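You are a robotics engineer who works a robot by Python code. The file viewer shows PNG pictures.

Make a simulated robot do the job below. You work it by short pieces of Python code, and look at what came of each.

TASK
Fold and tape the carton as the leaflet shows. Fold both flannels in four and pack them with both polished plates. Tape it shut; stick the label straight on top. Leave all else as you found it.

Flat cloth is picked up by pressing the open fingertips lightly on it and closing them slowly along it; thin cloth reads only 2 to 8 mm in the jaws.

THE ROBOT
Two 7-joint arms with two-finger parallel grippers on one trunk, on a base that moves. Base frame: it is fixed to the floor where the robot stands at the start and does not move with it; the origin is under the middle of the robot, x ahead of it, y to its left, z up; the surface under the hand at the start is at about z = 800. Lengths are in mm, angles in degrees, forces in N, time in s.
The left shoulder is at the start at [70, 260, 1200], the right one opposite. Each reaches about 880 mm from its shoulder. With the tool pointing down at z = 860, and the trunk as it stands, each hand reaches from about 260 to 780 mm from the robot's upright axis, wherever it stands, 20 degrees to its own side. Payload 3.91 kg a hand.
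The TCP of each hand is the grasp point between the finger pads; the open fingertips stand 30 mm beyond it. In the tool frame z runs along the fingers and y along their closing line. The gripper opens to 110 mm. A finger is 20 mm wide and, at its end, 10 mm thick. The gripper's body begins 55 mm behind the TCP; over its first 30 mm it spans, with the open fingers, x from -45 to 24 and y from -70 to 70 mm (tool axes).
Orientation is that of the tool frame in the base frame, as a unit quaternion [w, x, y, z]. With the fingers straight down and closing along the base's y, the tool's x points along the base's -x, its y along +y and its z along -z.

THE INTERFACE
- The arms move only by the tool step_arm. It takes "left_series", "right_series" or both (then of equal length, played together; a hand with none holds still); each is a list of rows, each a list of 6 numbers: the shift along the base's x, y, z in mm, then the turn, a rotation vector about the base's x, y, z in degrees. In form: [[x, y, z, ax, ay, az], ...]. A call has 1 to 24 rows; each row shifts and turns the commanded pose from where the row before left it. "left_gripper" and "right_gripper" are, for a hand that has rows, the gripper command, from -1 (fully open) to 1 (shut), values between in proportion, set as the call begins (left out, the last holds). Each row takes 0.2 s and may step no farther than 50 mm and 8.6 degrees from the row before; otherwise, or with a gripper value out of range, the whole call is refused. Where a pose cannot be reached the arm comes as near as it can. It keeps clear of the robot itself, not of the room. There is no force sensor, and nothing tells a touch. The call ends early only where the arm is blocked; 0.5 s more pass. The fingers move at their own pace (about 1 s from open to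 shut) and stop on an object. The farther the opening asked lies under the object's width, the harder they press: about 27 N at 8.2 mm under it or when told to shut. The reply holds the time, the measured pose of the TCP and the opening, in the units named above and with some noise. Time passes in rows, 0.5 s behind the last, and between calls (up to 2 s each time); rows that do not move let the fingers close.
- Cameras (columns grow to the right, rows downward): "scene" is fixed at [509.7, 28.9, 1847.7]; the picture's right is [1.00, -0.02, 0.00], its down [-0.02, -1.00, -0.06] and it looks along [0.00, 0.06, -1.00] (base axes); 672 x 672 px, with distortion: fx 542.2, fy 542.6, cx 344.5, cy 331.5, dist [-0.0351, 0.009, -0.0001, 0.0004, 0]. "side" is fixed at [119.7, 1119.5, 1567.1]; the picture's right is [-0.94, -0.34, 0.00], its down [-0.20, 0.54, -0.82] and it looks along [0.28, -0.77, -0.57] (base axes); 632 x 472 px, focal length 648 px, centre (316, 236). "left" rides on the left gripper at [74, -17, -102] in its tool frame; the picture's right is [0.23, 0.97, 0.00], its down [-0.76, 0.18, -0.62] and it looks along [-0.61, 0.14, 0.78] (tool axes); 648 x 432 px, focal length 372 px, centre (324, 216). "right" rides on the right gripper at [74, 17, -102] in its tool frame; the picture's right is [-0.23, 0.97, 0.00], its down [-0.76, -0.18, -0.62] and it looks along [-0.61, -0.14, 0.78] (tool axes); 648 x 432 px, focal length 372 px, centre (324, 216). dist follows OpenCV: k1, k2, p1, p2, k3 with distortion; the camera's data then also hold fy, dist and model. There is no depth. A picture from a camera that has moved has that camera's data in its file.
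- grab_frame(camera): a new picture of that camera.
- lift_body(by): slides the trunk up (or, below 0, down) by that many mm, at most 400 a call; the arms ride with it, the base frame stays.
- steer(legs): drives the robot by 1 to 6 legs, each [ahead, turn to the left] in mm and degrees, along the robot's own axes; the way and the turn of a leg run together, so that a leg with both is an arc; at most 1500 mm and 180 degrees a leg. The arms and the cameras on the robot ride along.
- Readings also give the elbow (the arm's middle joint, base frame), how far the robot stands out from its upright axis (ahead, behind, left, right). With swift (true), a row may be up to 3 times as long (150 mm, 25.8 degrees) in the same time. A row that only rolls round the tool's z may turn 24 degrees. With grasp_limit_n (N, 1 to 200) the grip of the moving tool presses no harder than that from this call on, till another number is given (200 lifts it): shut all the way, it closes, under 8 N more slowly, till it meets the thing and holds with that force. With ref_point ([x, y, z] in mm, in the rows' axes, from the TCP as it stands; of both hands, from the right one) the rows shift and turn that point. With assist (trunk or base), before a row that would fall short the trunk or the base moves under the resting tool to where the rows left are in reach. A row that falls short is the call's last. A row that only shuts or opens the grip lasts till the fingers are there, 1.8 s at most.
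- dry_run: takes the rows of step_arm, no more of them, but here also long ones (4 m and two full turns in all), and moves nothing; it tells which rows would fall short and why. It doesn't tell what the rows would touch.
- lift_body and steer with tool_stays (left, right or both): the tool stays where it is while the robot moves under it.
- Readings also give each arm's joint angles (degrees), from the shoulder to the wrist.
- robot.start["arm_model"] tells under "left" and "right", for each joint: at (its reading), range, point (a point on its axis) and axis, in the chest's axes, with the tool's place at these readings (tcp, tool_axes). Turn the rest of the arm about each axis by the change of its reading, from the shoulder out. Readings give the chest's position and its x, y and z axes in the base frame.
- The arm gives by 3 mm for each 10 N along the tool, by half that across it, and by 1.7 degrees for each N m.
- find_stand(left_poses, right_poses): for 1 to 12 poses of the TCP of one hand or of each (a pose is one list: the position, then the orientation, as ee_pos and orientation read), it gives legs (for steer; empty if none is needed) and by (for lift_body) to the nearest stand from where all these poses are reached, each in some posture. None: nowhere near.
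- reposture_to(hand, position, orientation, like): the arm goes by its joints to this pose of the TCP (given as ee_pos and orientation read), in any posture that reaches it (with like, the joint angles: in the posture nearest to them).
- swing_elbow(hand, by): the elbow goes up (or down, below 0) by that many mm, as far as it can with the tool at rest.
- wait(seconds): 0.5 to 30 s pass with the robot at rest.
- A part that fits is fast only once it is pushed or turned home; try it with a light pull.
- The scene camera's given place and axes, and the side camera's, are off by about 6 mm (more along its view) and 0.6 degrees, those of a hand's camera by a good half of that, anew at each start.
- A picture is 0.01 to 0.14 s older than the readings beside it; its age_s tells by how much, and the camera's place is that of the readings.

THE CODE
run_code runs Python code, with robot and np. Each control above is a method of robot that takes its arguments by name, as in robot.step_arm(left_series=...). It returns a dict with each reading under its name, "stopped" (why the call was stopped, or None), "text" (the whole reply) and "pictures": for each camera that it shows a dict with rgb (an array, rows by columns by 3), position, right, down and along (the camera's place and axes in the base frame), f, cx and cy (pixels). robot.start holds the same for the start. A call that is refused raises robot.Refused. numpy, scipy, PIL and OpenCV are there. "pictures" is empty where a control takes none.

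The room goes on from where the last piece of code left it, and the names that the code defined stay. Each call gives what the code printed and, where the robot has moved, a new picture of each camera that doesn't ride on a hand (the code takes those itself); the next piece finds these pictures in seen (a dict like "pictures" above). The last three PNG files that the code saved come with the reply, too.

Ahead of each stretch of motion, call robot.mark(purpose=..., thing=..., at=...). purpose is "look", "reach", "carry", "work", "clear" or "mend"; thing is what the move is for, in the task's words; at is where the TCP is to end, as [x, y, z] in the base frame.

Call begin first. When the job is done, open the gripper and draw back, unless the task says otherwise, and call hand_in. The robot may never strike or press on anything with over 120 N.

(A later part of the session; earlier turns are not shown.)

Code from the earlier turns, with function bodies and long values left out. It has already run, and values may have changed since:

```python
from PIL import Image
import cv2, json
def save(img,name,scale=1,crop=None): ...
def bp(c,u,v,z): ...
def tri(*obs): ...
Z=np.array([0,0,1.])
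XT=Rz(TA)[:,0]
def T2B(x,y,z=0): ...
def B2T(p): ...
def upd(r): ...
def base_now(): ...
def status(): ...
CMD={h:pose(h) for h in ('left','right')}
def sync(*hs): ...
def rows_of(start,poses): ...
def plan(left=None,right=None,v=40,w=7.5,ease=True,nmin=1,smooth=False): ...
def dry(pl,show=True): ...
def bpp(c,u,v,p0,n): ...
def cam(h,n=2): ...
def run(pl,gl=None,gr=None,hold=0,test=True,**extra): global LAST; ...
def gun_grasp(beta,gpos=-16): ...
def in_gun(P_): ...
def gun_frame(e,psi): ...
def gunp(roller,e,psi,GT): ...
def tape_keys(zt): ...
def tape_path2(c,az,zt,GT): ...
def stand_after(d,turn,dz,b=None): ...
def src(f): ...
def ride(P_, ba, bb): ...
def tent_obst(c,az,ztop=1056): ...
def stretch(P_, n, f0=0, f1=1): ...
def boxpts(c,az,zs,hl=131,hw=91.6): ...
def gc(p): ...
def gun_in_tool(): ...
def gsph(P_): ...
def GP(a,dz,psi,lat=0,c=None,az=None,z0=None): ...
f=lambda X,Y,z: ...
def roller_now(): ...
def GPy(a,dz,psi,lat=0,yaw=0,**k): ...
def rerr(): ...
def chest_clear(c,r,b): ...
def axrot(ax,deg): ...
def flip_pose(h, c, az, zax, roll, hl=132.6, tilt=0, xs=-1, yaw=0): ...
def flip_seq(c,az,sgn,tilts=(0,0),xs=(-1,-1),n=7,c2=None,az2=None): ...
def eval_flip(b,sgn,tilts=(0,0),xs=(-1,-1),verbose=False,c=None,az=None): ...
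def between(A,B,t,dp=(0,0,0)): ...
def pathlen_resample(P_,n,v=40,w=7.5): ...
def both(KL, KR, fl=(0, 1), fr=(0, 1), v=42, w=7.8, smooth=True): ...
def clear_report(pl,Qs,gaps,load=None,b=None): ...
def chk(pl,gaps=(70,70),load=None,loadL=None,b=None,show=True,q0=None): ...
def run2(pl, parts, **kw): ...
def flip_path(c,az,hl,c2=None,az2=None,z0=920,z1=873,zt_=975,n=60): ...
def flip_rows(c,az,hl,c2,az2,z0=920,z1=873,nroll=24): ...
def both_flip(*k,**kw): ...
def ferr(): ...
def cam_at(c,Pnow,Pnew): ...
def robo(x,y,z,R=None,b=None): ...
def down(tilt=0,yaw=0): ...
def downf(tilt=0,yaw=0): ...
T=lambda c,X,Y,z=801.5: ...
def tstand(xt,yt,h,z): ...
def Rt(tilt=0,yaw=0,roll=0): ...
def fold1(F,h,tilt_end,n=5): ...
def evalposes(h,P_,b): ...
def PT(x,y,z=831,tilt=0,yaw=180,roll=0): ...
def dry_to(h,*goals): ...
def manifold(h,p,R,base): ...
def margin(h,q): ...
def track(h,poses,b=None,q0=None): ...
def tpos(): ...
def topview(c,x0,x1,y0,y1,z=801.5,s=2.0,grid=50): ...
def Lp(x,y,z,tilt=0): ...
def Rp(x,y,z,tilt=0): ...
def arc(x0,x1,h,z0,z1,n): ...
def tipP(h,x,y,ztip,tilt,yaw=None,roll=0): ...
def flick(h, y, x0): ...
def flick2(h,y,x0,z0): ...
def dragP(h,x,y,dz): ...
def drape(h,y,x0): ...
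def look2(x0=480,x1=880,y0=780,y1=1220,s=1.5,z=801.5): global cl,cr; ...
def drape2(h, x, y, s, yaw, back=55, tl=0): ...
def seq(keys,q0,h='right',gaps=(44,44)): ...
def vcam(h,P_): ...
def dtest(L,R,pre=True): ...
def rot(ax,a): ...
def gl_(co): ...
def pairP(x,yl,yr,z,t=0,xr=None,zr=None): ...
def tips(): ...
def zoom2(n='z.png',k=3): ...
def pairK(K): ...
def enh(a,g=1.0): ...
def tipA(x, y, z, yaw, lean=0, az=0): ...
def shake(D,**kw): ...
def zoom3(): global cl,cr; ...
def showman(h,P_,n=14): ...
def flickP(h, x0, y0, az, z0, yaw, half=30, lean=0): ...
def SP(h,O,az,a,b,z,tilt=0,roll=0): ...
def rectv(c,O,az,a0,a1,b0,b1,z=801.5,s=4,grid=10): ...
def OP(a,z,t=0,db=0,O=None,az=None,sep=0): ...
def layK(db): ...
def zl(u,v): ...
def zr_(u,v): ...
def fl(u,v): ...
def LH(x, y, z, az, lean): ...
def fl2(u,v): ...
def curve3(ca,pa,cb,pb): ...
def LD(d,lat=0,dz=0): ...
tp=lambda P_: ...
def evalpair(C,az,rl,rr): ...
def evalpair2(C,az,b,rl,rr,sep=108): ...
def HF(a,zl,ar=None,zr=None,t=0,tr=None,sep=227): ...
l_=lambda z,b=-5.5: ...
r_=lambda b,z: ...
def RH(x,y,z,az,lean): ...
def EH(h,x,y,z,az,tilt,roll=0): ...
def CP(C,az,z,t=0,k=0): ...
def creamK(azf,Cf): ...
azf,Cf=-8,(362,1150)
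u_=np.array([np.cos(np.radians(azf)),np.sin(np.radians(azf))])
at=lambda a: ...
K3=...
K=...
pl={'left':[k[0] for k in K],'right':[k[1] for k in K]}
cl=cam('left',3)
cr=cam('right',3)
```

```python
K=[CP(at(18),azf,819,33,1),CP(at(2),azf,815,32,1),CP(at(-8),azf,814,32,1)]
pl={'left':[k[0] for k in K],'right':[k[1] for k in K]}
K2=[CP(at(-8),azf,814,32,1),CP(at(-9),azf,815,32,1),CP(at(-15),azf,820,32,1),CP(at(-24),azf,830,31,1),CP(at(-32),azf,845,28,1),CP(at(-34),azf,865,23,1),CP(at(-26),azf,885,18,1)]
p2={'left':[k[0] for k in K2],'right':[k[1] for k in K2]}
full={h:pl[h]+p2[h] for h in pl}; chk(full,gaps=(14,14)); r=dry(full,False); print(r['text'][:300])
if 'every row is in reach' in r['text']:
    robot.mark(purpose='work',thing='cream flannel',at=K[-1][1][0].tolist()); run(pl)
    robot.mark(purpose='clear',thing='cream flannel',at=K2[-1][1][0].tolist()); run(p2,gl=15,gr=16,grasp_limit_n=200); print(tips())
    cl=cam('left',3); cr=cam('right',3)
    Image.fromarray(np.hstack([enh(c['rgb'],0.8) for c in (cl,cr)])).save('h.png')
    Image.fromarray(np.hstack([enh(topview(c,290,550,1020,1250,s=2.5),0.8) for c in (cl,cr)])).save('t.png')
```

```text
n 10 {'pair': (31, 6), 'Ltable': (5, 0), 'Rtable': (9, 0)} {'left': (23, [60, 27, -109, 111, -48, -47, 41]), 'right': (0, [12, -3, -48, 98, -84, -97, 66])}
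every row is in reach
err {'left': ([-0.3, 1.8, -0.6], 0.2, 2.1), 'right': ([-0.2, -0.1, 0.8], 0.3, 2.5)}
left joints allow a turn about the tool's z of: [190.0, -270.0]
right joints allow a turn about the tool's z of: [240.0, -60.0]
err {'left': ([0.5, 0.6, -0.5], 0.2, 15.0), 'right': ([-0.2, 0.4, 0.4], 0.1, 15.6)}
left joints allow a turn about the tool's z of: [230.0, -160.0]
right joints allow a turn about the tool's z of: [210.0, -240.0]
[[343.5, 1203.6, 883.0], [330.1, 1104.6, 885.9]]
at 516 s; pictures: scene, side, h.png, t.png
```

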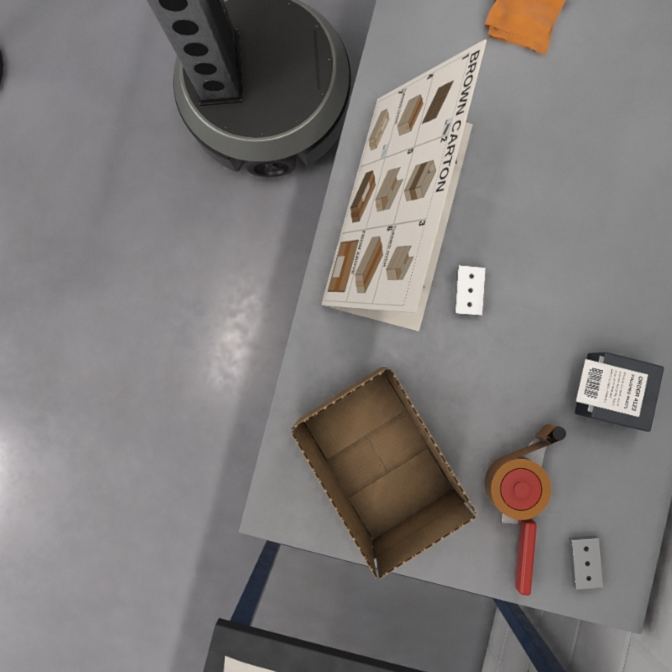

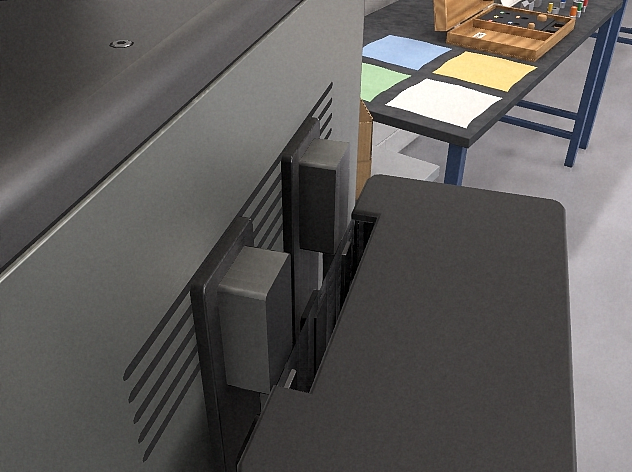

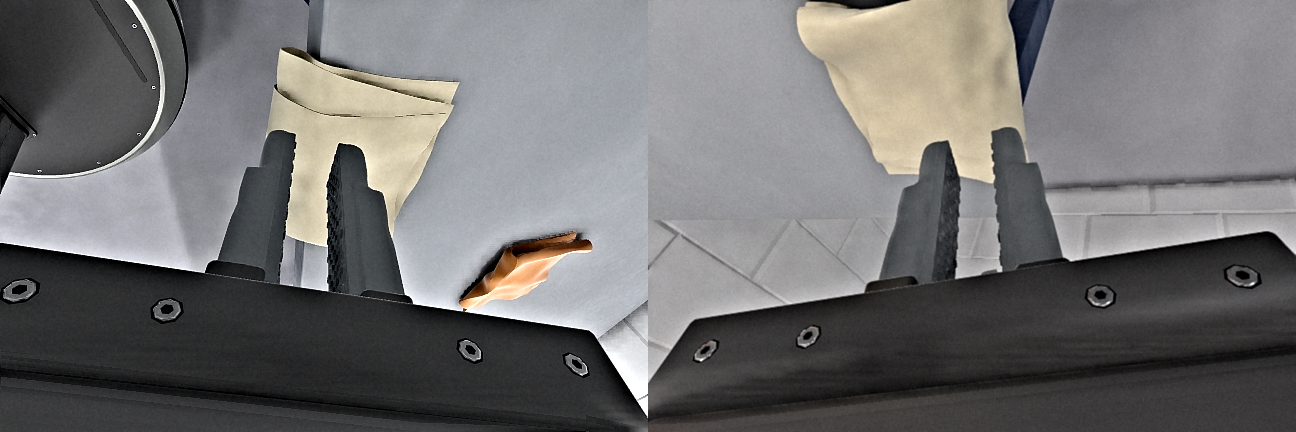

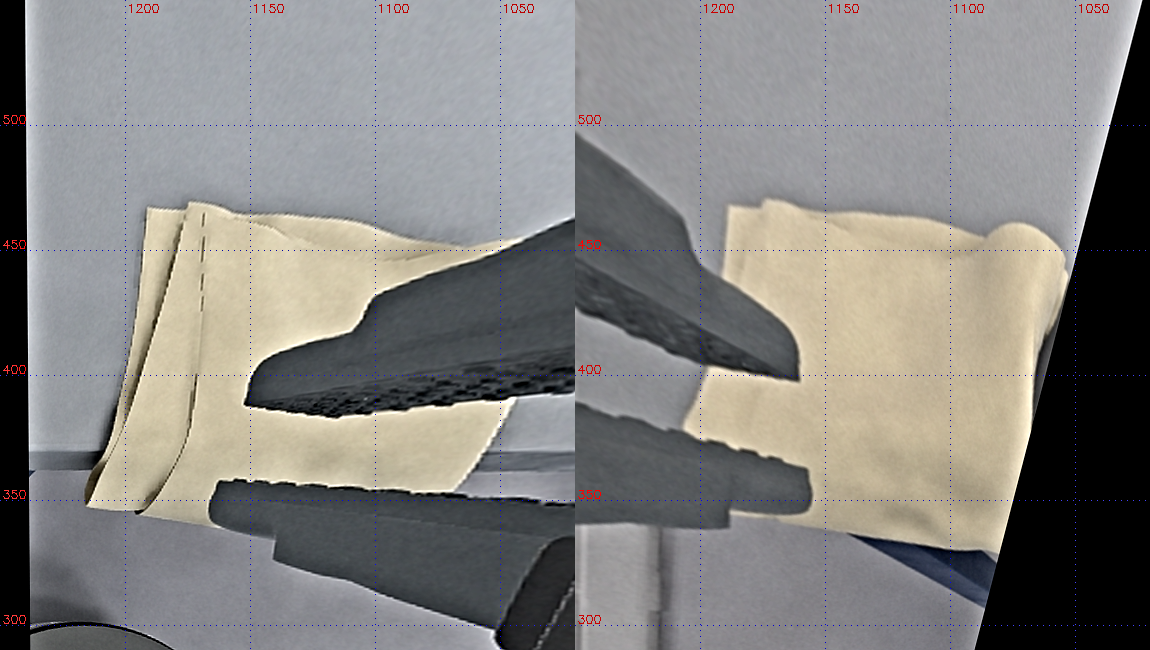

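```python
status()
for azE,E_ in ((16,(414,872)),(16,(414,890))):
    KR=[SP('right',(480,1010),-5,0,0,885,8,8),SP('right',(655,925),-2,0,0,850,2,2),SP('right',(672,920),-2,0,0,803,0,0),SP('right',(540,900),7,0,0,803,0,0),SP('right',E_,azE,0,0,803,0,0)]
    pl=plan(right=KR); chk(pl,gaps=(15,50)); print(dry(pl,False)['text'][:300])
```

```text
left [ 631.8 1081.4  911.5] z [0.26, -0.18, -0.95] x [0.41, 0.91, -0.06] gap 15.0 q [60, 27, -109, 111, -48, -47, 41]
right [590.5 981.4 913.8] z [0.36, 0.07, -0.93] x [-0.32, -0.93, -0.2] gap 15.6 q [12, -2, -48, 98, -83, -97, 66]
base [254.8, 940.2, 3.5, 1423.0] t 516.2
n 19 {'pair': (44, 0), 'Rtable': (-1, 18)} {'right': (0, [0, -5, 15, 91, -84, -95, -19])}
every row is in reach
n 19 {'pair': (44, 0), 'Rtable': (-1, 18)} {'right': (0, [1, -4, 11, 90, -84, -94, -15])}
every row is in reach
at 516 s; pictures: scene, side
```

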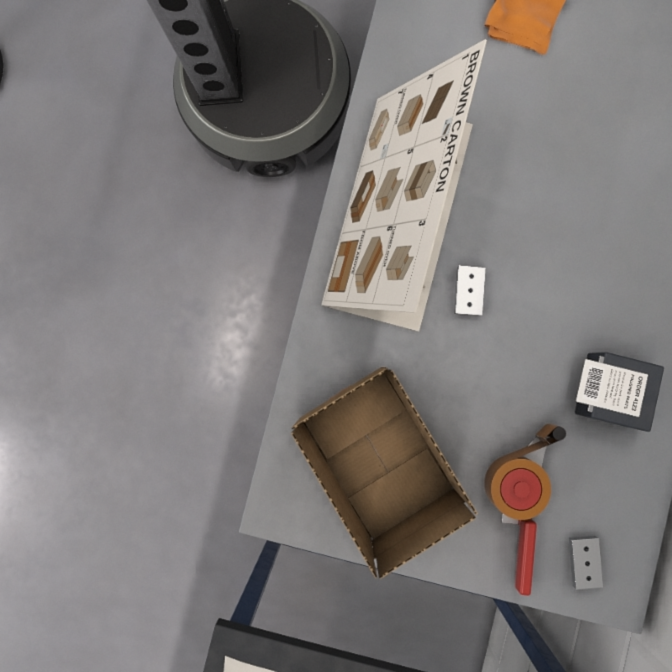

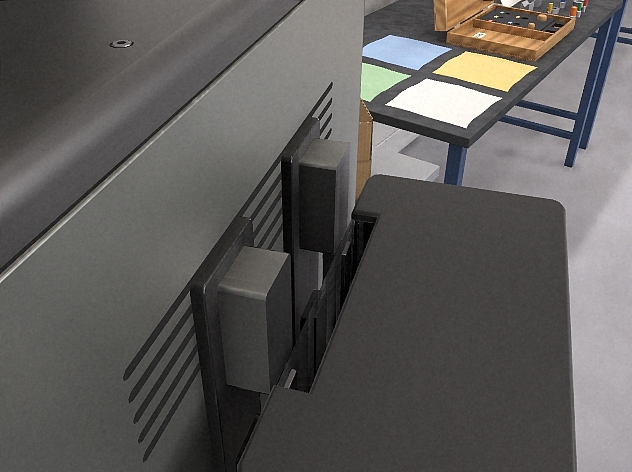

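```python
def showb(h,P_,b,n=9):
    q,E=manifold(h,*P_,b); m=margin(h,q) if len(q) else []; o=np.argsort(q[:,2]) if len(q) else []
    for i in o[::max(1,len(o)//n)]: print('  ',q[i].round().astype(int),E[i][2].round(),m[i].round())
b_=base_now()
for nm,P_ in (('mid',SP('right',(480,1010),-5,0,0,885,12,8)),('start',SP('right',(672,920),-2,0,0,803,0,0)),('end',SP('right',(414,872),16,0,0,803,0,0))):
    print(nm); showb('right',P_,b_)
bC=stand_after(-160,-10,0)
print(B2T(np.array([bC[0],bC[1],0])).round(),bC)
for t in (60,78):
    print('clampR',t); showb('right',EH('right',368,860,803,14,t),bC)
    print('clampL',t); showb('left',EH('left',368,1135,803,-8,t),bC)
```

```text
mid
   [  85    3 -145  100  -34  -28  114] 1363.0 2.0
   [  72   15 -119   98  -52  -35  101] 1295.0 28.0
   [ 60  20 -98  96 -65 -42  91] 1236.0 19.0
   [ 46  21 -74  94 -78 -53  81] 1174.0 6.0
   [  14    2  -46   94   79  -93 -100] 1061.0 5.0
   [ 10   3 -40  98  53 -92 -80] 1054.0 23.0
   [  6   3 -31 101  20 -91 -56] 1049.0 24.0
   [  5   1 -21 101 -14 -91 -32] 1049.0 21.0
   [  7  -2 -12  99 -48 -92  -8] 1051.0 18.0
   [ 10  -5  -6  95 -74 -93  12] 1057.0 10.0
start
   [ 46   6 -17  21 -34 -60 -32] 1183.0 19.0
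   [ 43   5 -11  26 -29 -65 -39] 1169.0 24.0
   [ 42   5  -8  28 -24 -68 -44] 1161.0 26.0
   [ 40   3  -5  31 -17 -70 -52] 1153.0 26.0
   [ 39   1  -1  34  -6 -72 -64] 1147.0 24.0
   [ 39  -1   2  34   6 -72 -76] 1147.0 22.0
   [ 40  -3   5  31  17 -70 -88] 1154.0 20.0
   [ 42  -5   9  28  25 -68 -96] 1162.0 18.0
   [  43   -5   11   26   29  -65 -101] 1169.0 18.0
   [  46   -6   17   20   34  -60 -108] 1184.0 17.0
end
   [  71   19 -143   99  -33  -25   77] 1284.0 4.0
   [  58   30 -115   97  -50  -32   64] 1231.0 32.0
   [ 43  34 -89  95 -64 -40  54] 1180.0 20.0
   [ 28  32 -62  93 -76 -50  44] 1133.0 8.0
   [   0    4  -28   93   76  -94 -136] 1045.0 8.0
   [  -5    4  -21   97   47  -92 -114] 1044.0 20.0
   [ -8   2 -12 100  17 -92 -92] 1044.0 15.0
   [ -8   0  -1 100 -18 -92 -68] 1044.0 11.0
   [ -5  -2   7  97 -47 -92 -48] 1044.0 10.0
   [ -1  -4  14  93 -78 -94 -24] 1045.0 6.0
[-149.  937.    0.] (np.float64(95.0575358855709), np.float64(944.3744530749608), np.float64(-6.496935216458819), 1423.0)
clampR 60
   [  46   13 -147   72   56  -63    2] 1147.0 0.0
   [  42   17 -137   72   58  -56   -8] 1132.0 10.0
   [  36   19 -125   72   58  -50  -17] 1118.0 22.0
   [  29   21 -111   72   56  -42  -27] 1102.0 28.0
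   [ 23  22 -97  73  53 -36 -36] 1087.0 31.0
   [ 16  21 -84  74  48 -30 -44] 1075.0 36.0
   [  7  18 -65  76  41 -23 -56] 1060.0 41.0
   [  1  14 -50  77  33 -18 -66] 1051.0 37.0
   [ -6   6 -30  78  21 -12 -80] 1044.0 22.0
   [ -9  -3 -14  79   9 -10 -92] 1046.0 6.0
clampL 60
   [  50   13 -146   68   45  -50    8] 1163.0 1.0
   [  46   16 -136   67   46  -45   -1] 1149.0 11.0
   [  40   19 -123   68   45  -39  -12] 1133.0 24.0
   [  34   21 -109   68   42  -32  -23] 1115.0 38.0
   [ 27  22 -95  69  39 -27 -32] 1100.0 45.0
   [ 19  21 -78  70  33 -22 -44] 1081.0 44.0
   [ 12  18 -61  71  25 -17 -56] 1065.0 41.0
   [  4  11 -39  72  14 -13 -72] 1050.0 34.0
   [ -1   2 -19  73   2 -11 -88] 1044.0 19.0
clampR 78
   [  30    7 -147   41   74  -55   -3] 1084.0 0.0
   [  27    8 -135   41   74  -45   -9] 1077.0 10.0
   [  24   10 -122   41   73  -35  -16] 1071.0 11.0
   [  19   11 -107   43   70  -23  -24] 1064.0 14.0
   [ 15  11 -93  46  66 -12 -32] 1058.0 18.0
   [ 11  11 -79  50  61  -3 -40] 1053.0 23.0
   [  6  10 -65  53  53   5 -49] 1049.0 31.0
   [  1   7 -50  57  42  12 -60] 1045.0 29.0
   [ -4   2 -30  61  25  19 -76] 1044.0 18.0
   [ -8  -6  -7  63   2  22 -96] 1046.0 3.0
clampL 78
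   [  33    6 -146   36   64  -42    6] 1093.0 1.0
   [  30    8 -134   35   64  -32   -2] 1085.0 13.0
   [  27    9 -121   36   63  -22  -10] 1079.0 21.0
   [  23   10 -107   38   61  -12  -19] 1073.0 23.0
   [ 20  11 -93  42  56  -4 -28] 1067.0 28.0
   [ 15  11 -78  46  49   5 -39] 1061.0 34.0
   [ 10  10 -61  50  39  12 -52] 1055.0 33.0
   [  6   8 -46  53  27  18 -64] 1050.0 31.0
   [  1   2 -23  56   7  21 -84] 1045.0 21.0
   [   0   -6    1   55  -17   20 -106] 1047.0 8.0
at 516 s; pictures: none, as the robot has not moved
```

```python
KR=[SP('right',(480,1020),-6,0,0,892,10,8),SP('right',(620,945),-3,0,0,875,3,3),SP('right',(668,921),-2,0,0,845,0,0)]
pl=plan(right=KR,smooth=True); chk(pl,gaps=(15,44))
robot.mark(purpose='reach',thing='orange flannel',at=SP('right',(668,921),-2,0,0,803)[0].tolist())
run(pl,gr=44); status()
cr=cam('right',3)
Image.fromarray(enh(topview(cr,560,780,820,1020,z=805,s=3),0.8)).save('t.png')
```

```text
n 12 {'pair': (43, 0), 'Rtable': (41, 11)} {'right': (1, [43, 9, -13, 36, -51, -71, -17])}
err {'right': ([-0.1, 0.9, -0.1], 0.1, 43.5)}
right joints allow a turn about the tool's z of: [360.0, -250.0]
left [ 631.6 1081.3  911.6] z [0.26, -0.18, -0.95] x [0.41, 0.91, -0.06] gap 15.0 q [60, 27, -109, 111, -48, -47, 41]
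right [881.  720.7 874.9] z [-0.0, 0.0, -1.0] x [-0.29, -0.96, -0.0] gap 43.5 q [41, 7, -9, 39, -46, -74, -22]
base [254.7, 939.9, 3.5, 1423.5] t 519.8
at 520 s; pictures: scene, side, t.png
```

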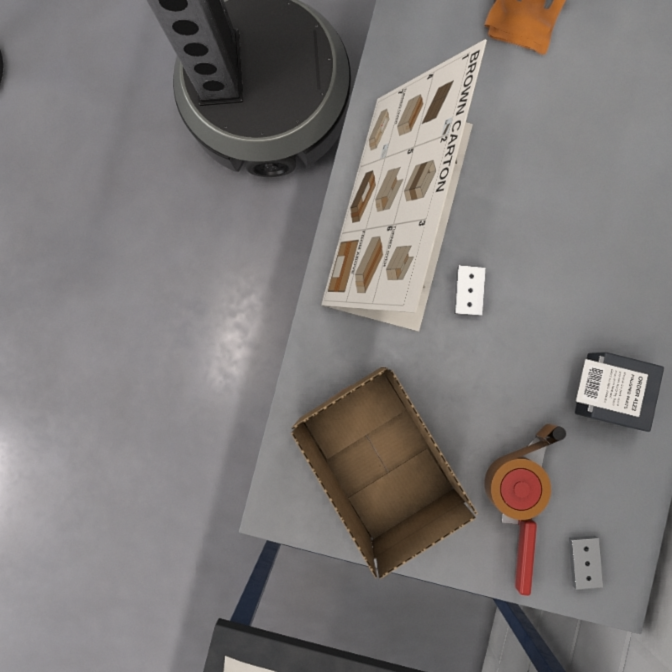

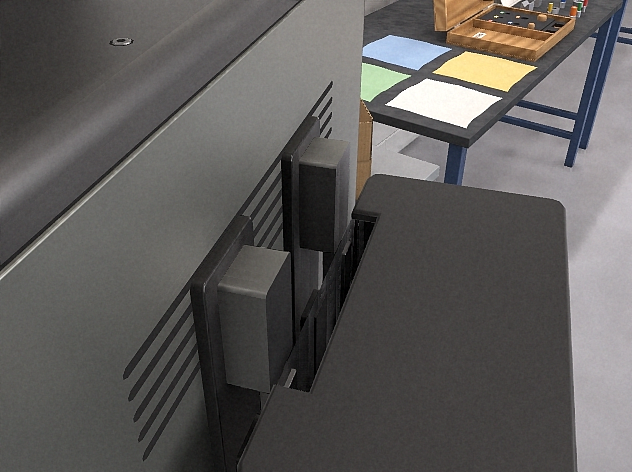

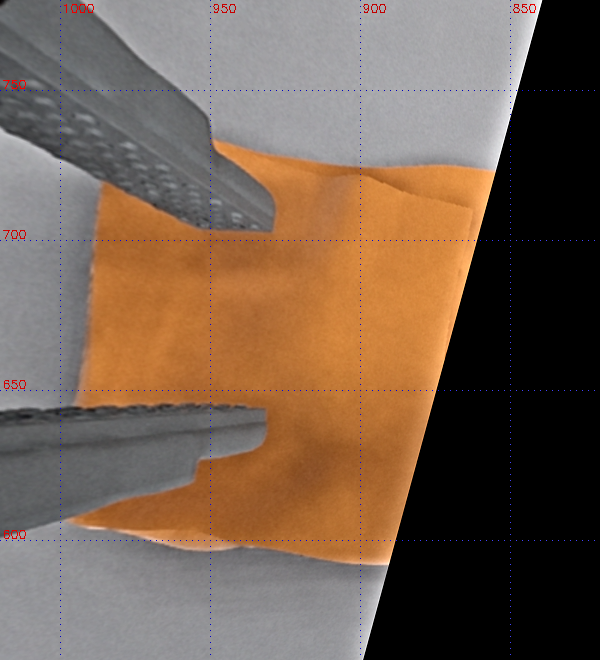

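```python
KD=[SP('right',(668,921),-2,0,0,z,0,0) for z in (822,808,802.6)]
robot.mark(purpose='carry',thing='orange flannel',at=SP('right',(403,872),18,0,0,803)[0].tolist())
run({'right':KD}); print(tips())
pl=plan(right=[SP('right',(540,902),8,0,0,802.6,0,0),SP('right',(403,872),18,0,0,802.6,0,0)],v=24,w=4,smooth=True); chk(pl,gaps=(15,44)); print(dry(pl,False)['text'][:200])
n=len(pl['right']); run({'right':pl['right'][:n-3]}); REST={'right':pl['right'][n-3:]}; print(tips())
cr=cam('right',3); cl=cam('left',2)
Image.fromarray(enh(topview(cr,330,580,790,1000,z=805,s=3),0.8)).save('t.png'); save(cr,'h.png')
```

```text
err {'right': ([-0.1, 1.2, 0.8], 0.1, 43.5)}
right joints allow a turn about the tool's z of: [290.0, -150.0]
[[343.3, 1203.5, 883.0], [667.5, 922.2, 803.4]]
n 13 {'Rtable': (-1, 12)} {'right': (0, [-1, -5, 15, 93, -83, -94, -21])}
every row is in reach
err {'right': ([-0.3, 1.1, 0.7], 0.3, 43.5)}
right joints allow a turn about the tool's z of: [320.0, -160.0]
[[343.4, 1203.4, 883.1], [457.2, 885.7, 803.3]]
at 524 s; pictures: scene, side, t.png, h.png
```

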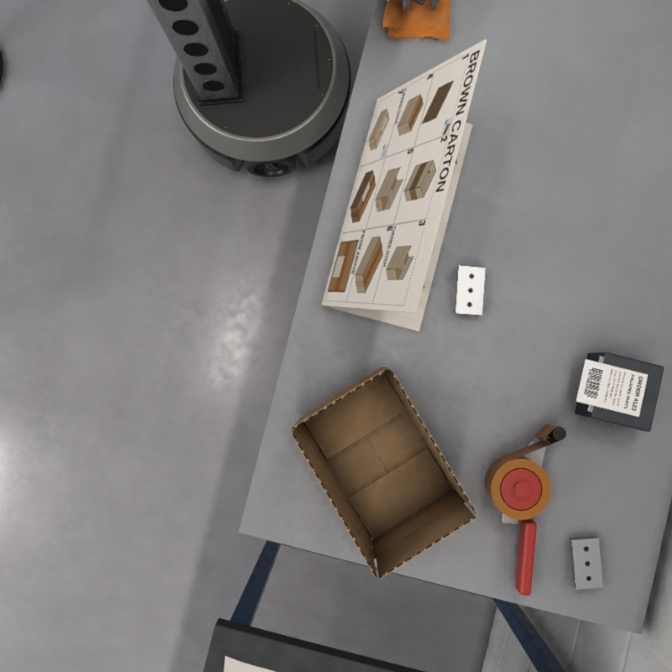

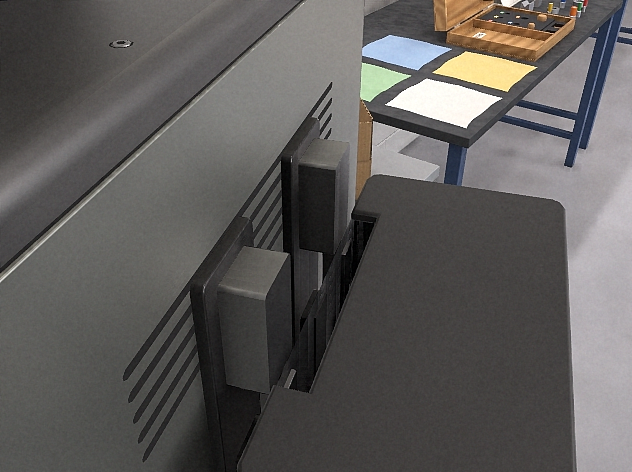

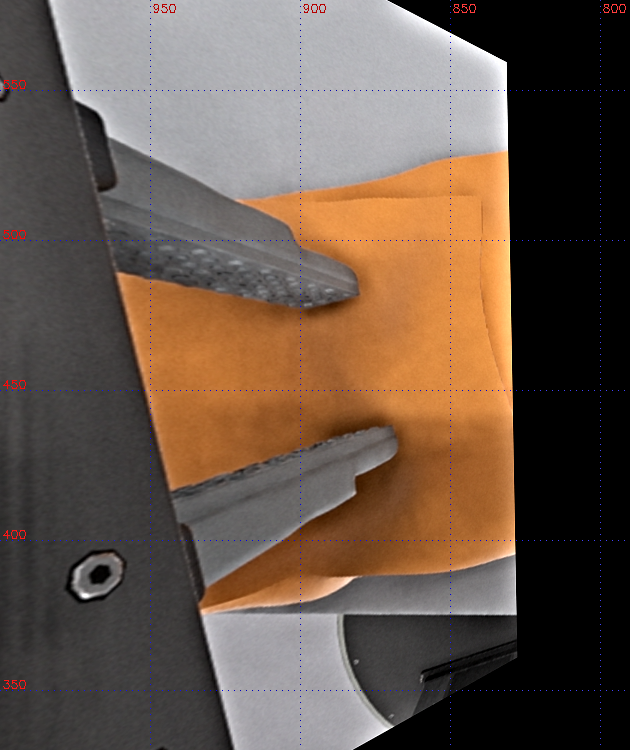

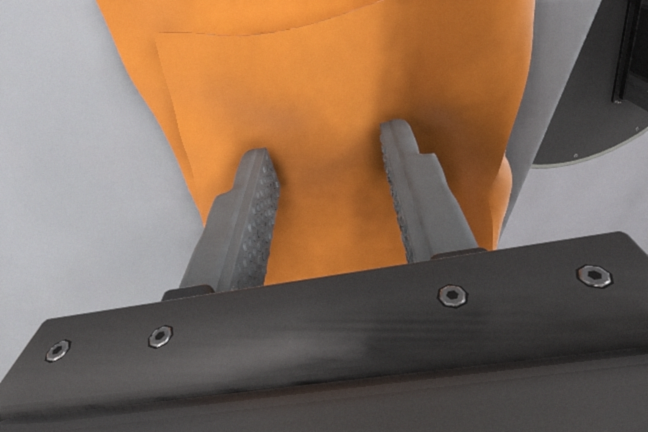

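```python
run({'right':[SP('right',(435,880),16,0,0,802.6),SP('right',(414,875),18,0,0,802.6),SP('right',(405,873),18,0,0,802.6)]}); print(tips())
robot.mark(purpose='clear',thing='orange flannel',at=SP('right',(405,873),18,0,0,870)[0].tolist())
run({'right':[SP('right',(405,873),18,0,0,812),SP('right',(405,873),18,0,0,838,2),SP('right',(402,868),16,0,0,868,7)]}); status()
cr=cam('right',3); cl=cam('left',2)
Image.fromarray(enh(topview(cr,290,520,770,980,z=803,s=3),0.8)).save('t.png'); save(cr,'h.png'); OR1=cr
```

```text
err {'right': ([0.0, 1.1, 1.0], 0.4, 43.5)}
right joints allow a turn about the tool's z of: [310.0, -150.0]
[[343.3, 1203.3, 883.1], [404.9, 874.1, 803.6]]
err {'right': ([0.4, 1.0, -0.2], 0.2, 43.5)}
right joints allow a turn about the tool's z of: [270.0, -60.0]
left [ 631.7 1081.1  911.4] z [0.26, -0.18, -0.95] x [0.41, 0.91, -0.06] gap 15.0 q [60, 27, -109, 111, -48, -47, 41]
right [607.1 737.4 897.6] z [0.12, -0.0, -0.99] x [0.02, -1.0, 0.0] gap 43.5 q [-13, -4, 4, 116, -30, -97, -63]
base [255.6, 939.6, 3.5, 1423.2] t 526.6
at 527 s; pictures: scene, side, t.png, h.png
```

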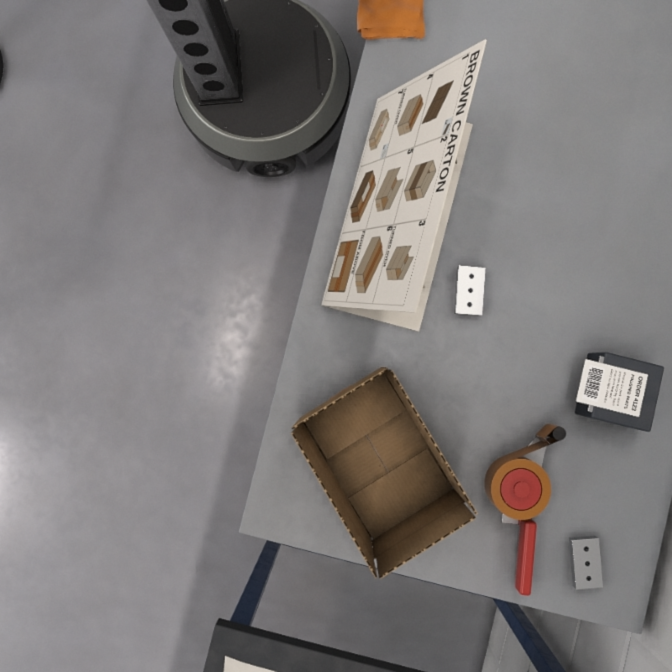

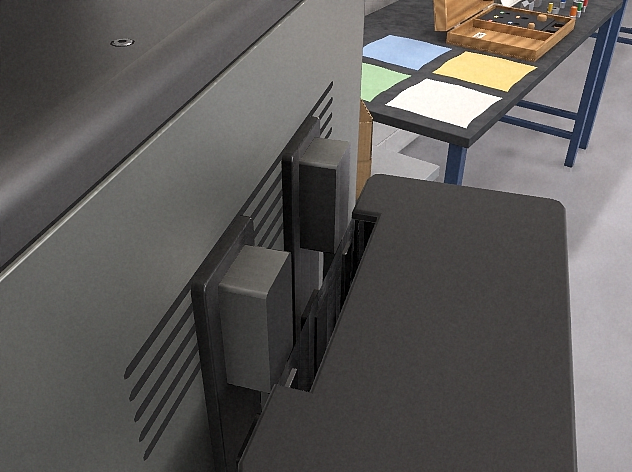

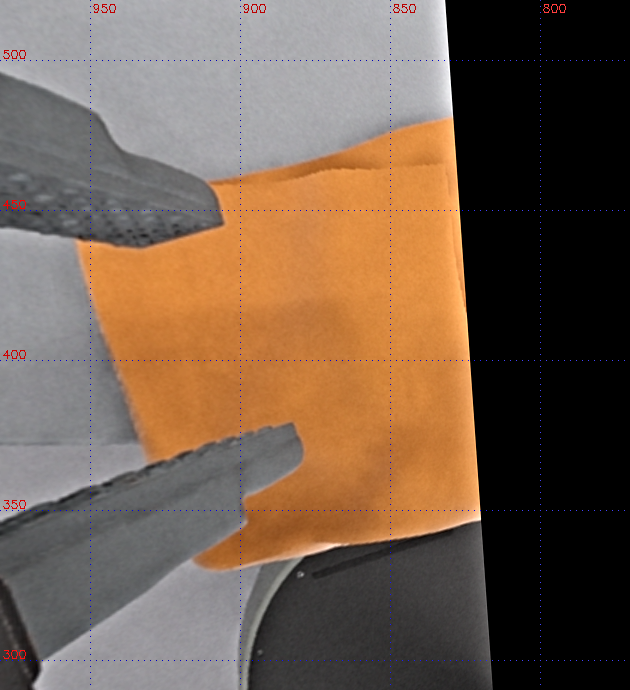

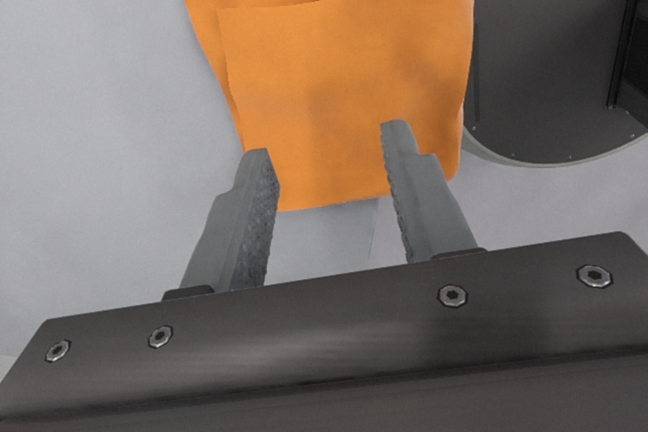

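```python
GLp=EH('left',369,1139,803,-9,72); GRp=EH('right',369,859,803,14,72)
robot.mark(purpose='reach',thing='both flannels',at=GRp[0].tolist())
r=upd(robot.steer(legs=[[-160,-10]])); print(r['stopped']); sync('left','right'); status(); print(tips())
def EB(h,P_,back,dz=0,tilt=None):
    p,R=P_; d=R[:,2].copy(); d[2]=0; d/=np.linalg.norm(d); return (p-back*d+Z*dz,R)
for t in (65,72,78):
    GLp=EH('left',369,1139,803,-9,t); GRp=EH('right',369,859,803,14,t)
    KL=[EH('left',275,1135,835,-9,50),EB('left',GLp,70,0),GLp]; KR=[EH('right',270,815,830,12,45),EB('right',GRp,70,0),GRp]
    pl=plan(left=KL,right=KR,smooth=True); print(t,end=' '); chk(pl,gaps=(60,60)); print(dry(pl,False)['text'][:300])
```

```text
None
left [ 488.6 1017.4  913. ] z [0.23, -0.22, -0.95] x [0.56, 0.83, -0.06] gap 15.0 q [60, 27, -109, 111, -48, -47, 41]
right [404.4 683.  899.2] z [0.12, -0.02, -0.99] x [-0.16, -0.99, 0.0] gap 43.5 q [-13, -5, 4, 116, -30, -97, -64]
base [92.7, 943.7, -6.6, 1423.3] t 528.5
[[220.8, 1103.7, 884.6], [220.2, 764.0, 869.4]]
65 n 11 {'Ltable': (9, 10), 'Rtable': (9, 10)} {'left': (13, [39, 17, -128, 61, 52, -36, -10]), 'right': (9, [18, 20, -90, 68, 55, -27, -40])}
every row is in reach
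72 n 12 {'Ltable': (6, 11), 'Rtable': (5, 11)} {'left': (12, [34, 13, -128, 50, 59, -31, -9]), 'right': (9, [16, 16, -90, 58, 60, -18, -38])}
every row is in reach
78 n 13 {'Ltable': (2, 12), 'Rtable': (2, 12)} {'left': (10, [29, 9, -127, 35, 64, -26, -5]), 'right': (9, [14, 11, -89, 46, 65, -10, -33])}
every row is in reach
at 528 s; pictures: scene, side
```

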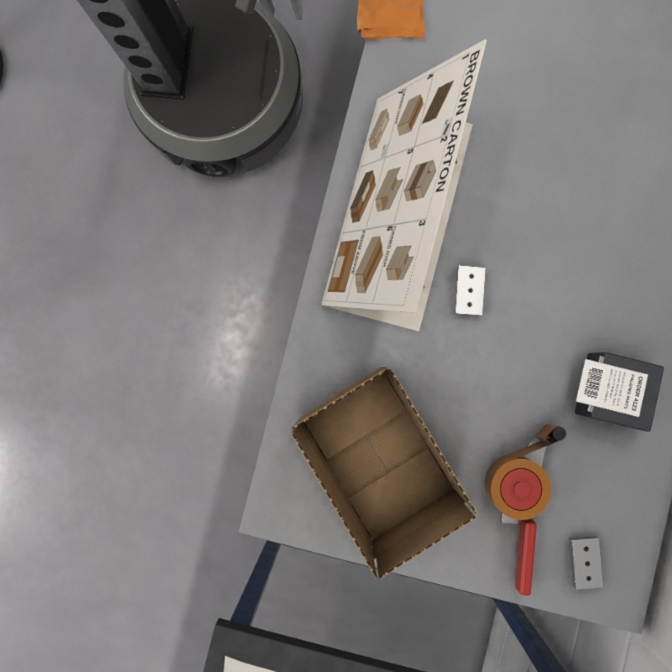

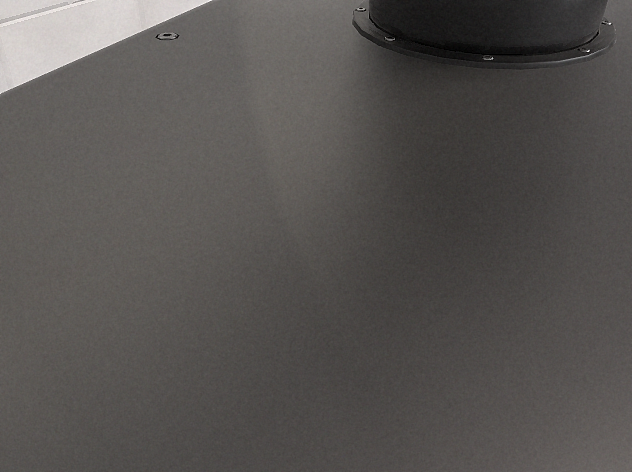

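```python
TC=76
GLp=EH('left',369,1139,803,-9,TC); GRp=EH('right',369,859,803,14,TC)
KL=[EH('left',268,1132,838,-9,48),EB('left',GLp,62,0)]; KR=[EH('right',265,812,832,12,45),EB('right',GRp,62,0)]
pl=plan(left=KL,right=KR,smooth=True); chk(pl,gaps=(60,60))
robot.mark(purpose='reach',thing='both flannels',at=GRp[0].tolist())
run(pl,gl=56,gr=56); status(); print(tips())
cl=cam('left',3); cr=cam('right',3); EDGE1=(cl,cr)
A=cv2.resize(cl['rgb'][0:320,100:560],None,fx=2,fy=2,interpolation=cv2.INTER_CUBIC); B_=cv2.resize(cr['rgb'][0:320,100:560],None,fx=2,fy=2,interpolation=cv2.INTER_CUBIC)
Image.fromarray(enh(np.hstack([np.rot90(A,1),np.rot90(B_,-1)]),0.6)).save('z.png')
```

```text
n 11 {'Ltable': (59, 10), 'Rtable': (58, 10)} {'left': (10, [29, 14, -133, 50, 73, -32, -14]), 'right': (9, [10, 16, -93, 57, 71, -13, -39])}
err {'left': ([1.7, 0.5, -1.2], 0.2, 55.7), 'right': ([1.0, -0.8, -0.7], 0.1, 55.5)}
left joints allow a turn about the tool's z of: [160.0, -280.0]
right joints allow a turn about the tool's z of: [270.0, -150.0]
left [ 566.  1044.2  809.1] z [0.89, -0.39, -0.24] x [0.4, 0.91, -0.0] gap 55.7 q [25, 17, -120, 51, 70, -22, -21]
right [486.1 736.7 809.6] z [0.97, -0.01, -0.24] x [-0.01, -1.0, 0.0] gap 55.5 q [8, 16, -88, 59, 68, -10, -42]
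base [95.2, 943.8, -6.6, 1423.2] t 532.1
[[309.2, 1149.5, 801.9], [310.0, 843.5, 802.3]]
at 532 s; pictures: scene, side, z.png
```

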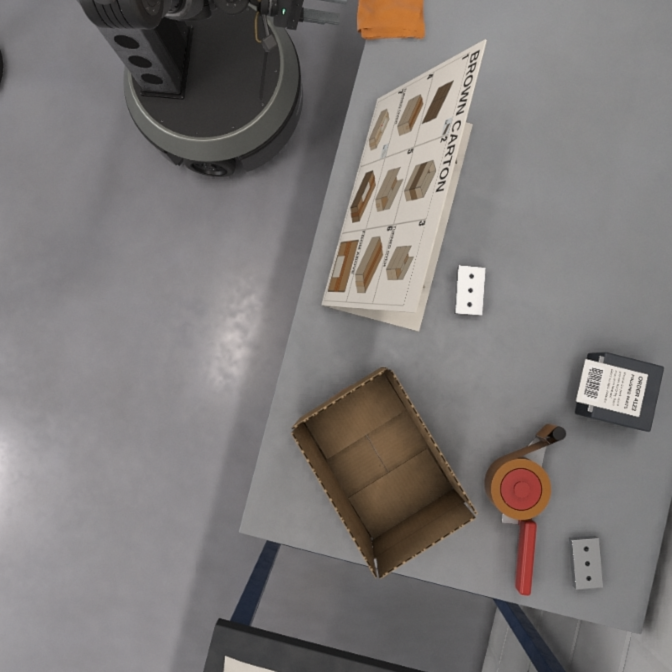

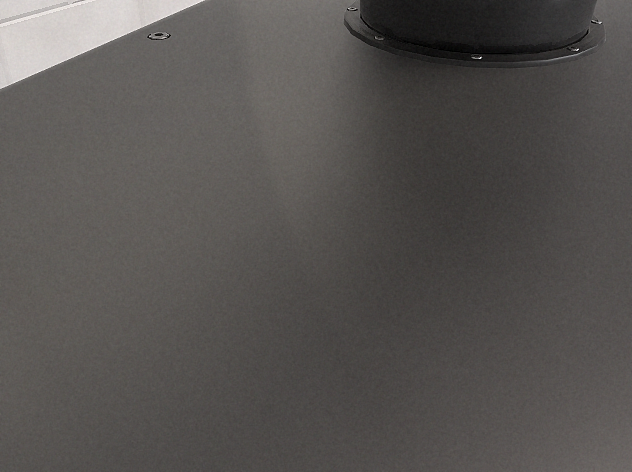

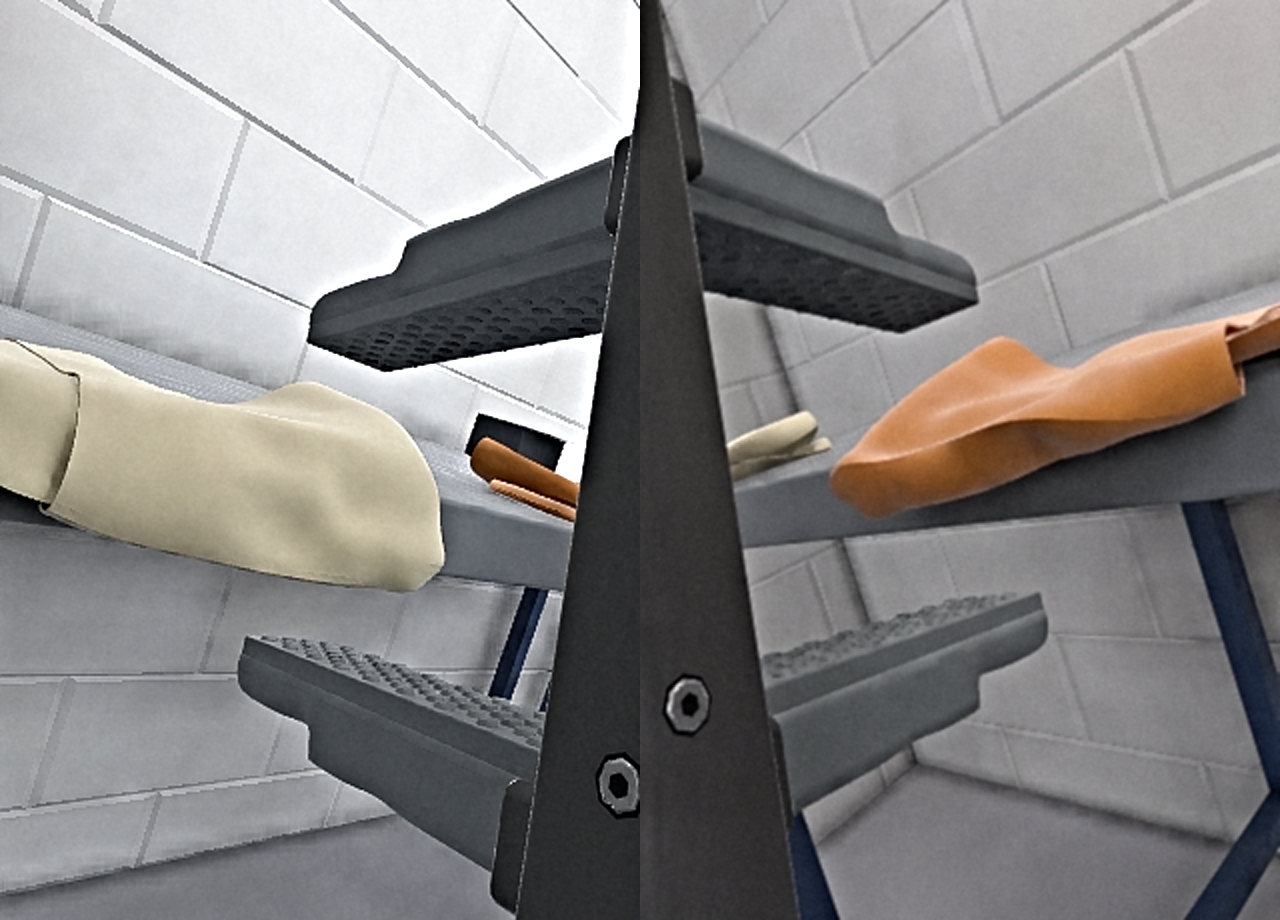

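```python
zl2=lambda c,r:(100+(919-r)/2,c/2); zr2=lambda c,r:(100+r/2,(639-(c-640))/2)
for c,r in ((50,512),(150,543),(250,568),(340,585),(410,590),(440,560)): print('cream',[B2T(bpp(cl,*zl2(c,r),T2B(x,0,0),XT)).round().tolist() for x in (335,345,355)])
for c,r in ((1243,395),(1150,420),(1060,460),(980,490),(870,517),(1228,325),(1050,420)): print('orange',[B2T(bpp(cr,*zr2(c,r),T2B(x,0,0),XT)).round().tolist() for x in (330,340,350)])
print('edge',B2T(bpp(cl,*zl2(500,510),T2B(372,0,0),XT)).round(1),B2T(bpp(cl,*zl2(500,582),T2B(372,0,0),XT)).round(1),B2T(bpp(cr,*zr2(790,482),T2B(372,0,0),XT)).round(1),B2T(bpp(cr,*zr2(1100,510),T2B(372,0,0),XT)).round(1))
```

```text
cream [[335.0, 1188.0, 784.0], [345.0, 1185.0, 781.0], [355.0, 1181.0, 778.0]]
cream [[335.0, 1167.0, 780.0], [345.0, 1162.0, 777.0], [355.0, 1157.0, 774.0]]
cream [[335.0, 1142.0, 777.0], [345.0, 1134.0, 774.0], [355.0, 1127.0, 771.0]]
cream [[335.0, 1113.0, 775.0], [345.0, 1104.0, 772.0], [355.0, 1094.0, 769.0]]
cream [[335.0, 1086.0, 776.0], [345.0, 1075.0, 773.0], [355.0, 1064.0, 769.0]]
cream [[335.0, 1078.0, 786.0], [345.0, 1067.0, 783.0], [355.0, 1055.0, 781.0]]
orange [[330.0, 796.0, 799.0], [340.0, 801.0, 798.0], [350.0, 805.0, 796.0]]
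orange [[330.0, 814.0, 798.0], [340.0, 819.0, 797.0], [350.0, 825.0, 795.0]]
orange [[330.0, 836.0, 794.0], [340.0, 843.0, 792.0], [350.0, 850.0, 790.0]]
orange [[330.0, 860.0, 790.0], [340.0, 869.0, 788.0], [350.0, 878.0, 786.0]]
orange [[330.0, 903.0, 787.0], [340.0, 915.0, 785.0], [350.0, 928.0, 782.0]]
orange [[330.0, 795.0, 811.0], [340.0, 799.0, 811.0], [350.0, 804.0, 810.0]]
orange [[330.0, 835.0, 803.0], [340.0, 842.0, 801.0], [350.0, 850.0, 800.0]]
edge [ 372.  1010.4  800.2] [372.  994.6 771.4] [372.  998.8 796.4] [372.  859.3 769.9]
at 532 s; pictures: none, as the robot has not moved
```

```python
KL=[EH('left',322,1145,794,-9,TC),EH('left',345,1141,793,-9,TC),EH('left',362,1138,794,-9,TC),EH('left',369,1137,795,-9,TC)]
KR=[EH('right',323,848,802,14,TC),EH('right',345,853.5,801,14,TC),EH('right',361,857.5,801,14,TC),EH('right',367,859,801,14,TC)]
pl={'left':KL,'right':KR}; chk(pl,gaps=(66,56))
robot.mark(purpose='reach',thing='both flannels',at=KR[-1][0].tolist())
run(pl,gl=68,gr=56); print(tips())
def sidepic(n='z.png'):
    global cl,cr
    cl=cam('left',2); cr=cam('right',2)
    A=cv2.resize(cl['rgb'][0:320,100:560],None,fx=2,fy=2,interpolation=cv2.INTER_CUBIC); B_=cv2.resize(cr['rgb'][0:320,100:560],None,fx=2,fy=2,interpolation=cv2.INTER_CUBIC)
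    Image.fromarray(enh(np.hstack([np.rot90(A,1),np.rot90(B_,-1)]),0.6)).save(n)
sidepic()
```

```text
n 4 {'Ltable': (8, 3), 'Rtable': (5, 3)} {'left': (17, [26, 10, -115, 38, 60, -18, -13]), 'right': (17, [13, 12, -85, 52, 62, -9, -38])}
err {'left': ([1.5, 0.3, -1.0], 0.2, 67.6), 'right': ([1.9, -1.0, -0.9], 0.0, 55.5)}
left joints allow a turn about the tool's z of: [180.0, -290.0]
right joints allow a turn about the tool's z of: [270.0, -170.0]
[[370.4, 1137.7, 794.1], [369.0, 858.5, 800.1]]
at 533 s; pictures: scene, side, z.png
```

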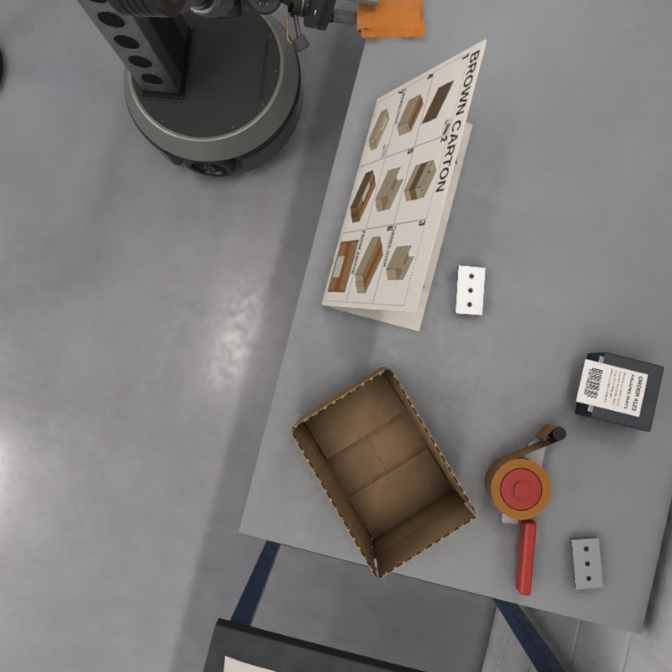

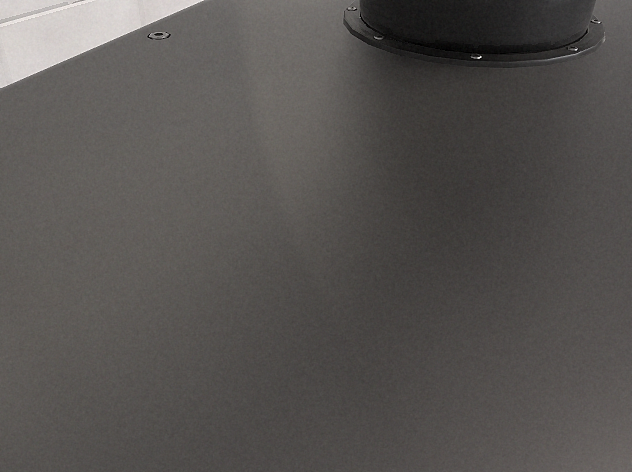

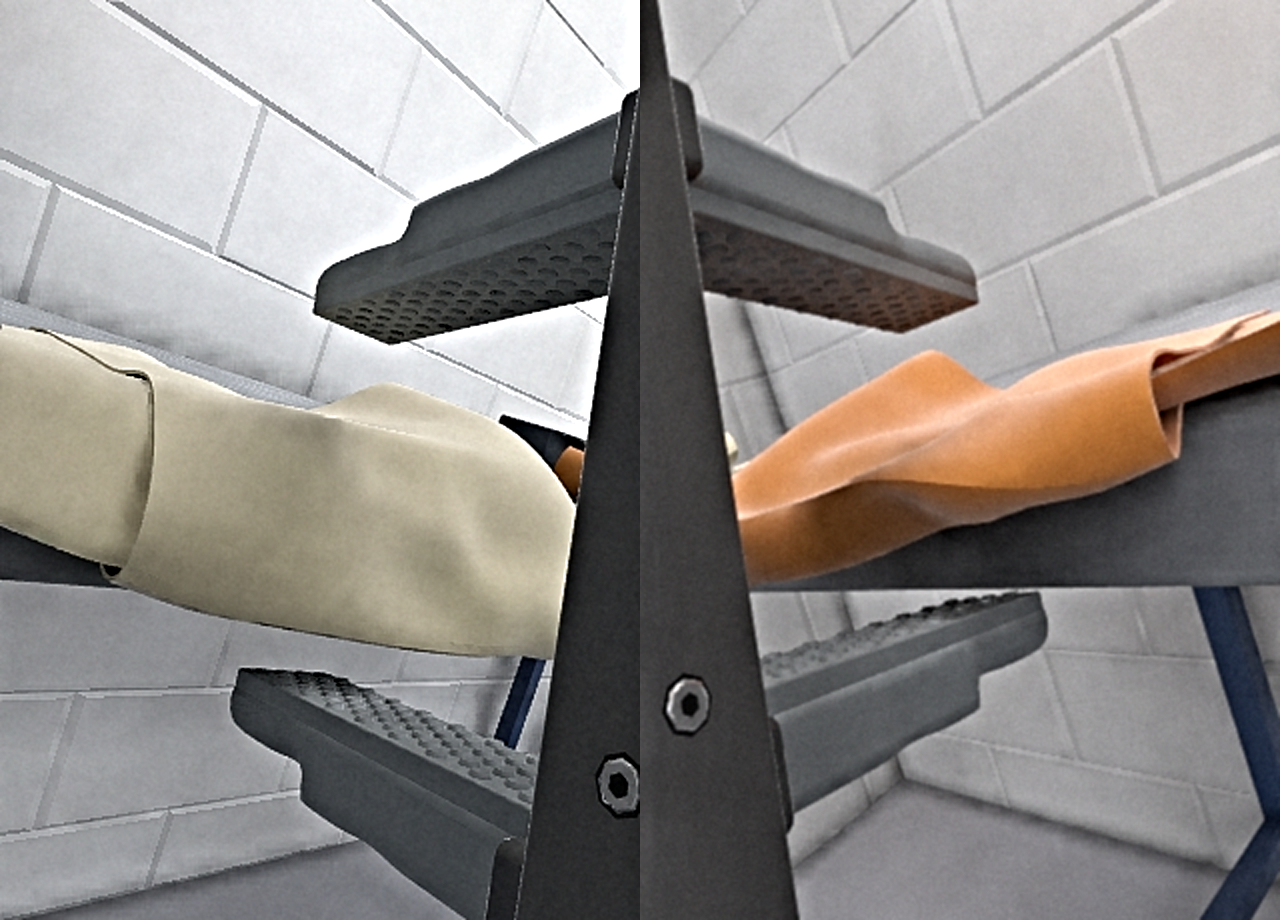

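```python
KL=[EH('left',367,1137.3,799,-9,TC),EH('left',364,1137.7,803,-9,TC),EH('left',362.5,1138,805,-9,TC)]
KR=[EH('right',366.5,859,802,14,TC),EH('right',365.5,858.8,803.5,14,TC),EH('right',365,858.7,804.5,14,TC)]
robot.mark(purpose='reach',thing='both flannels',at=KR[-1][0].tolist())
run({'left':KL,'right':KR},gl=0,gr=0,hold=3,grasp_limit_n=16); print(tips())
sidepic()
```

```text
err {'left': ([1.2, 0.4, -1.2], 0.2, 19.4), 'right': ([1.8, -1.1, -0.8], 0.2, 8.7)}
left joints allow a turn about the tool's z of: [170.0, -280.0]
right joints allow a turn about the tool's z of: [270.0, -160.0]
[[363.5, 1138.7, 803.7], [367.0, 858.0, 803.7]]
at 536 s; pictures: scene, side, z.png
```

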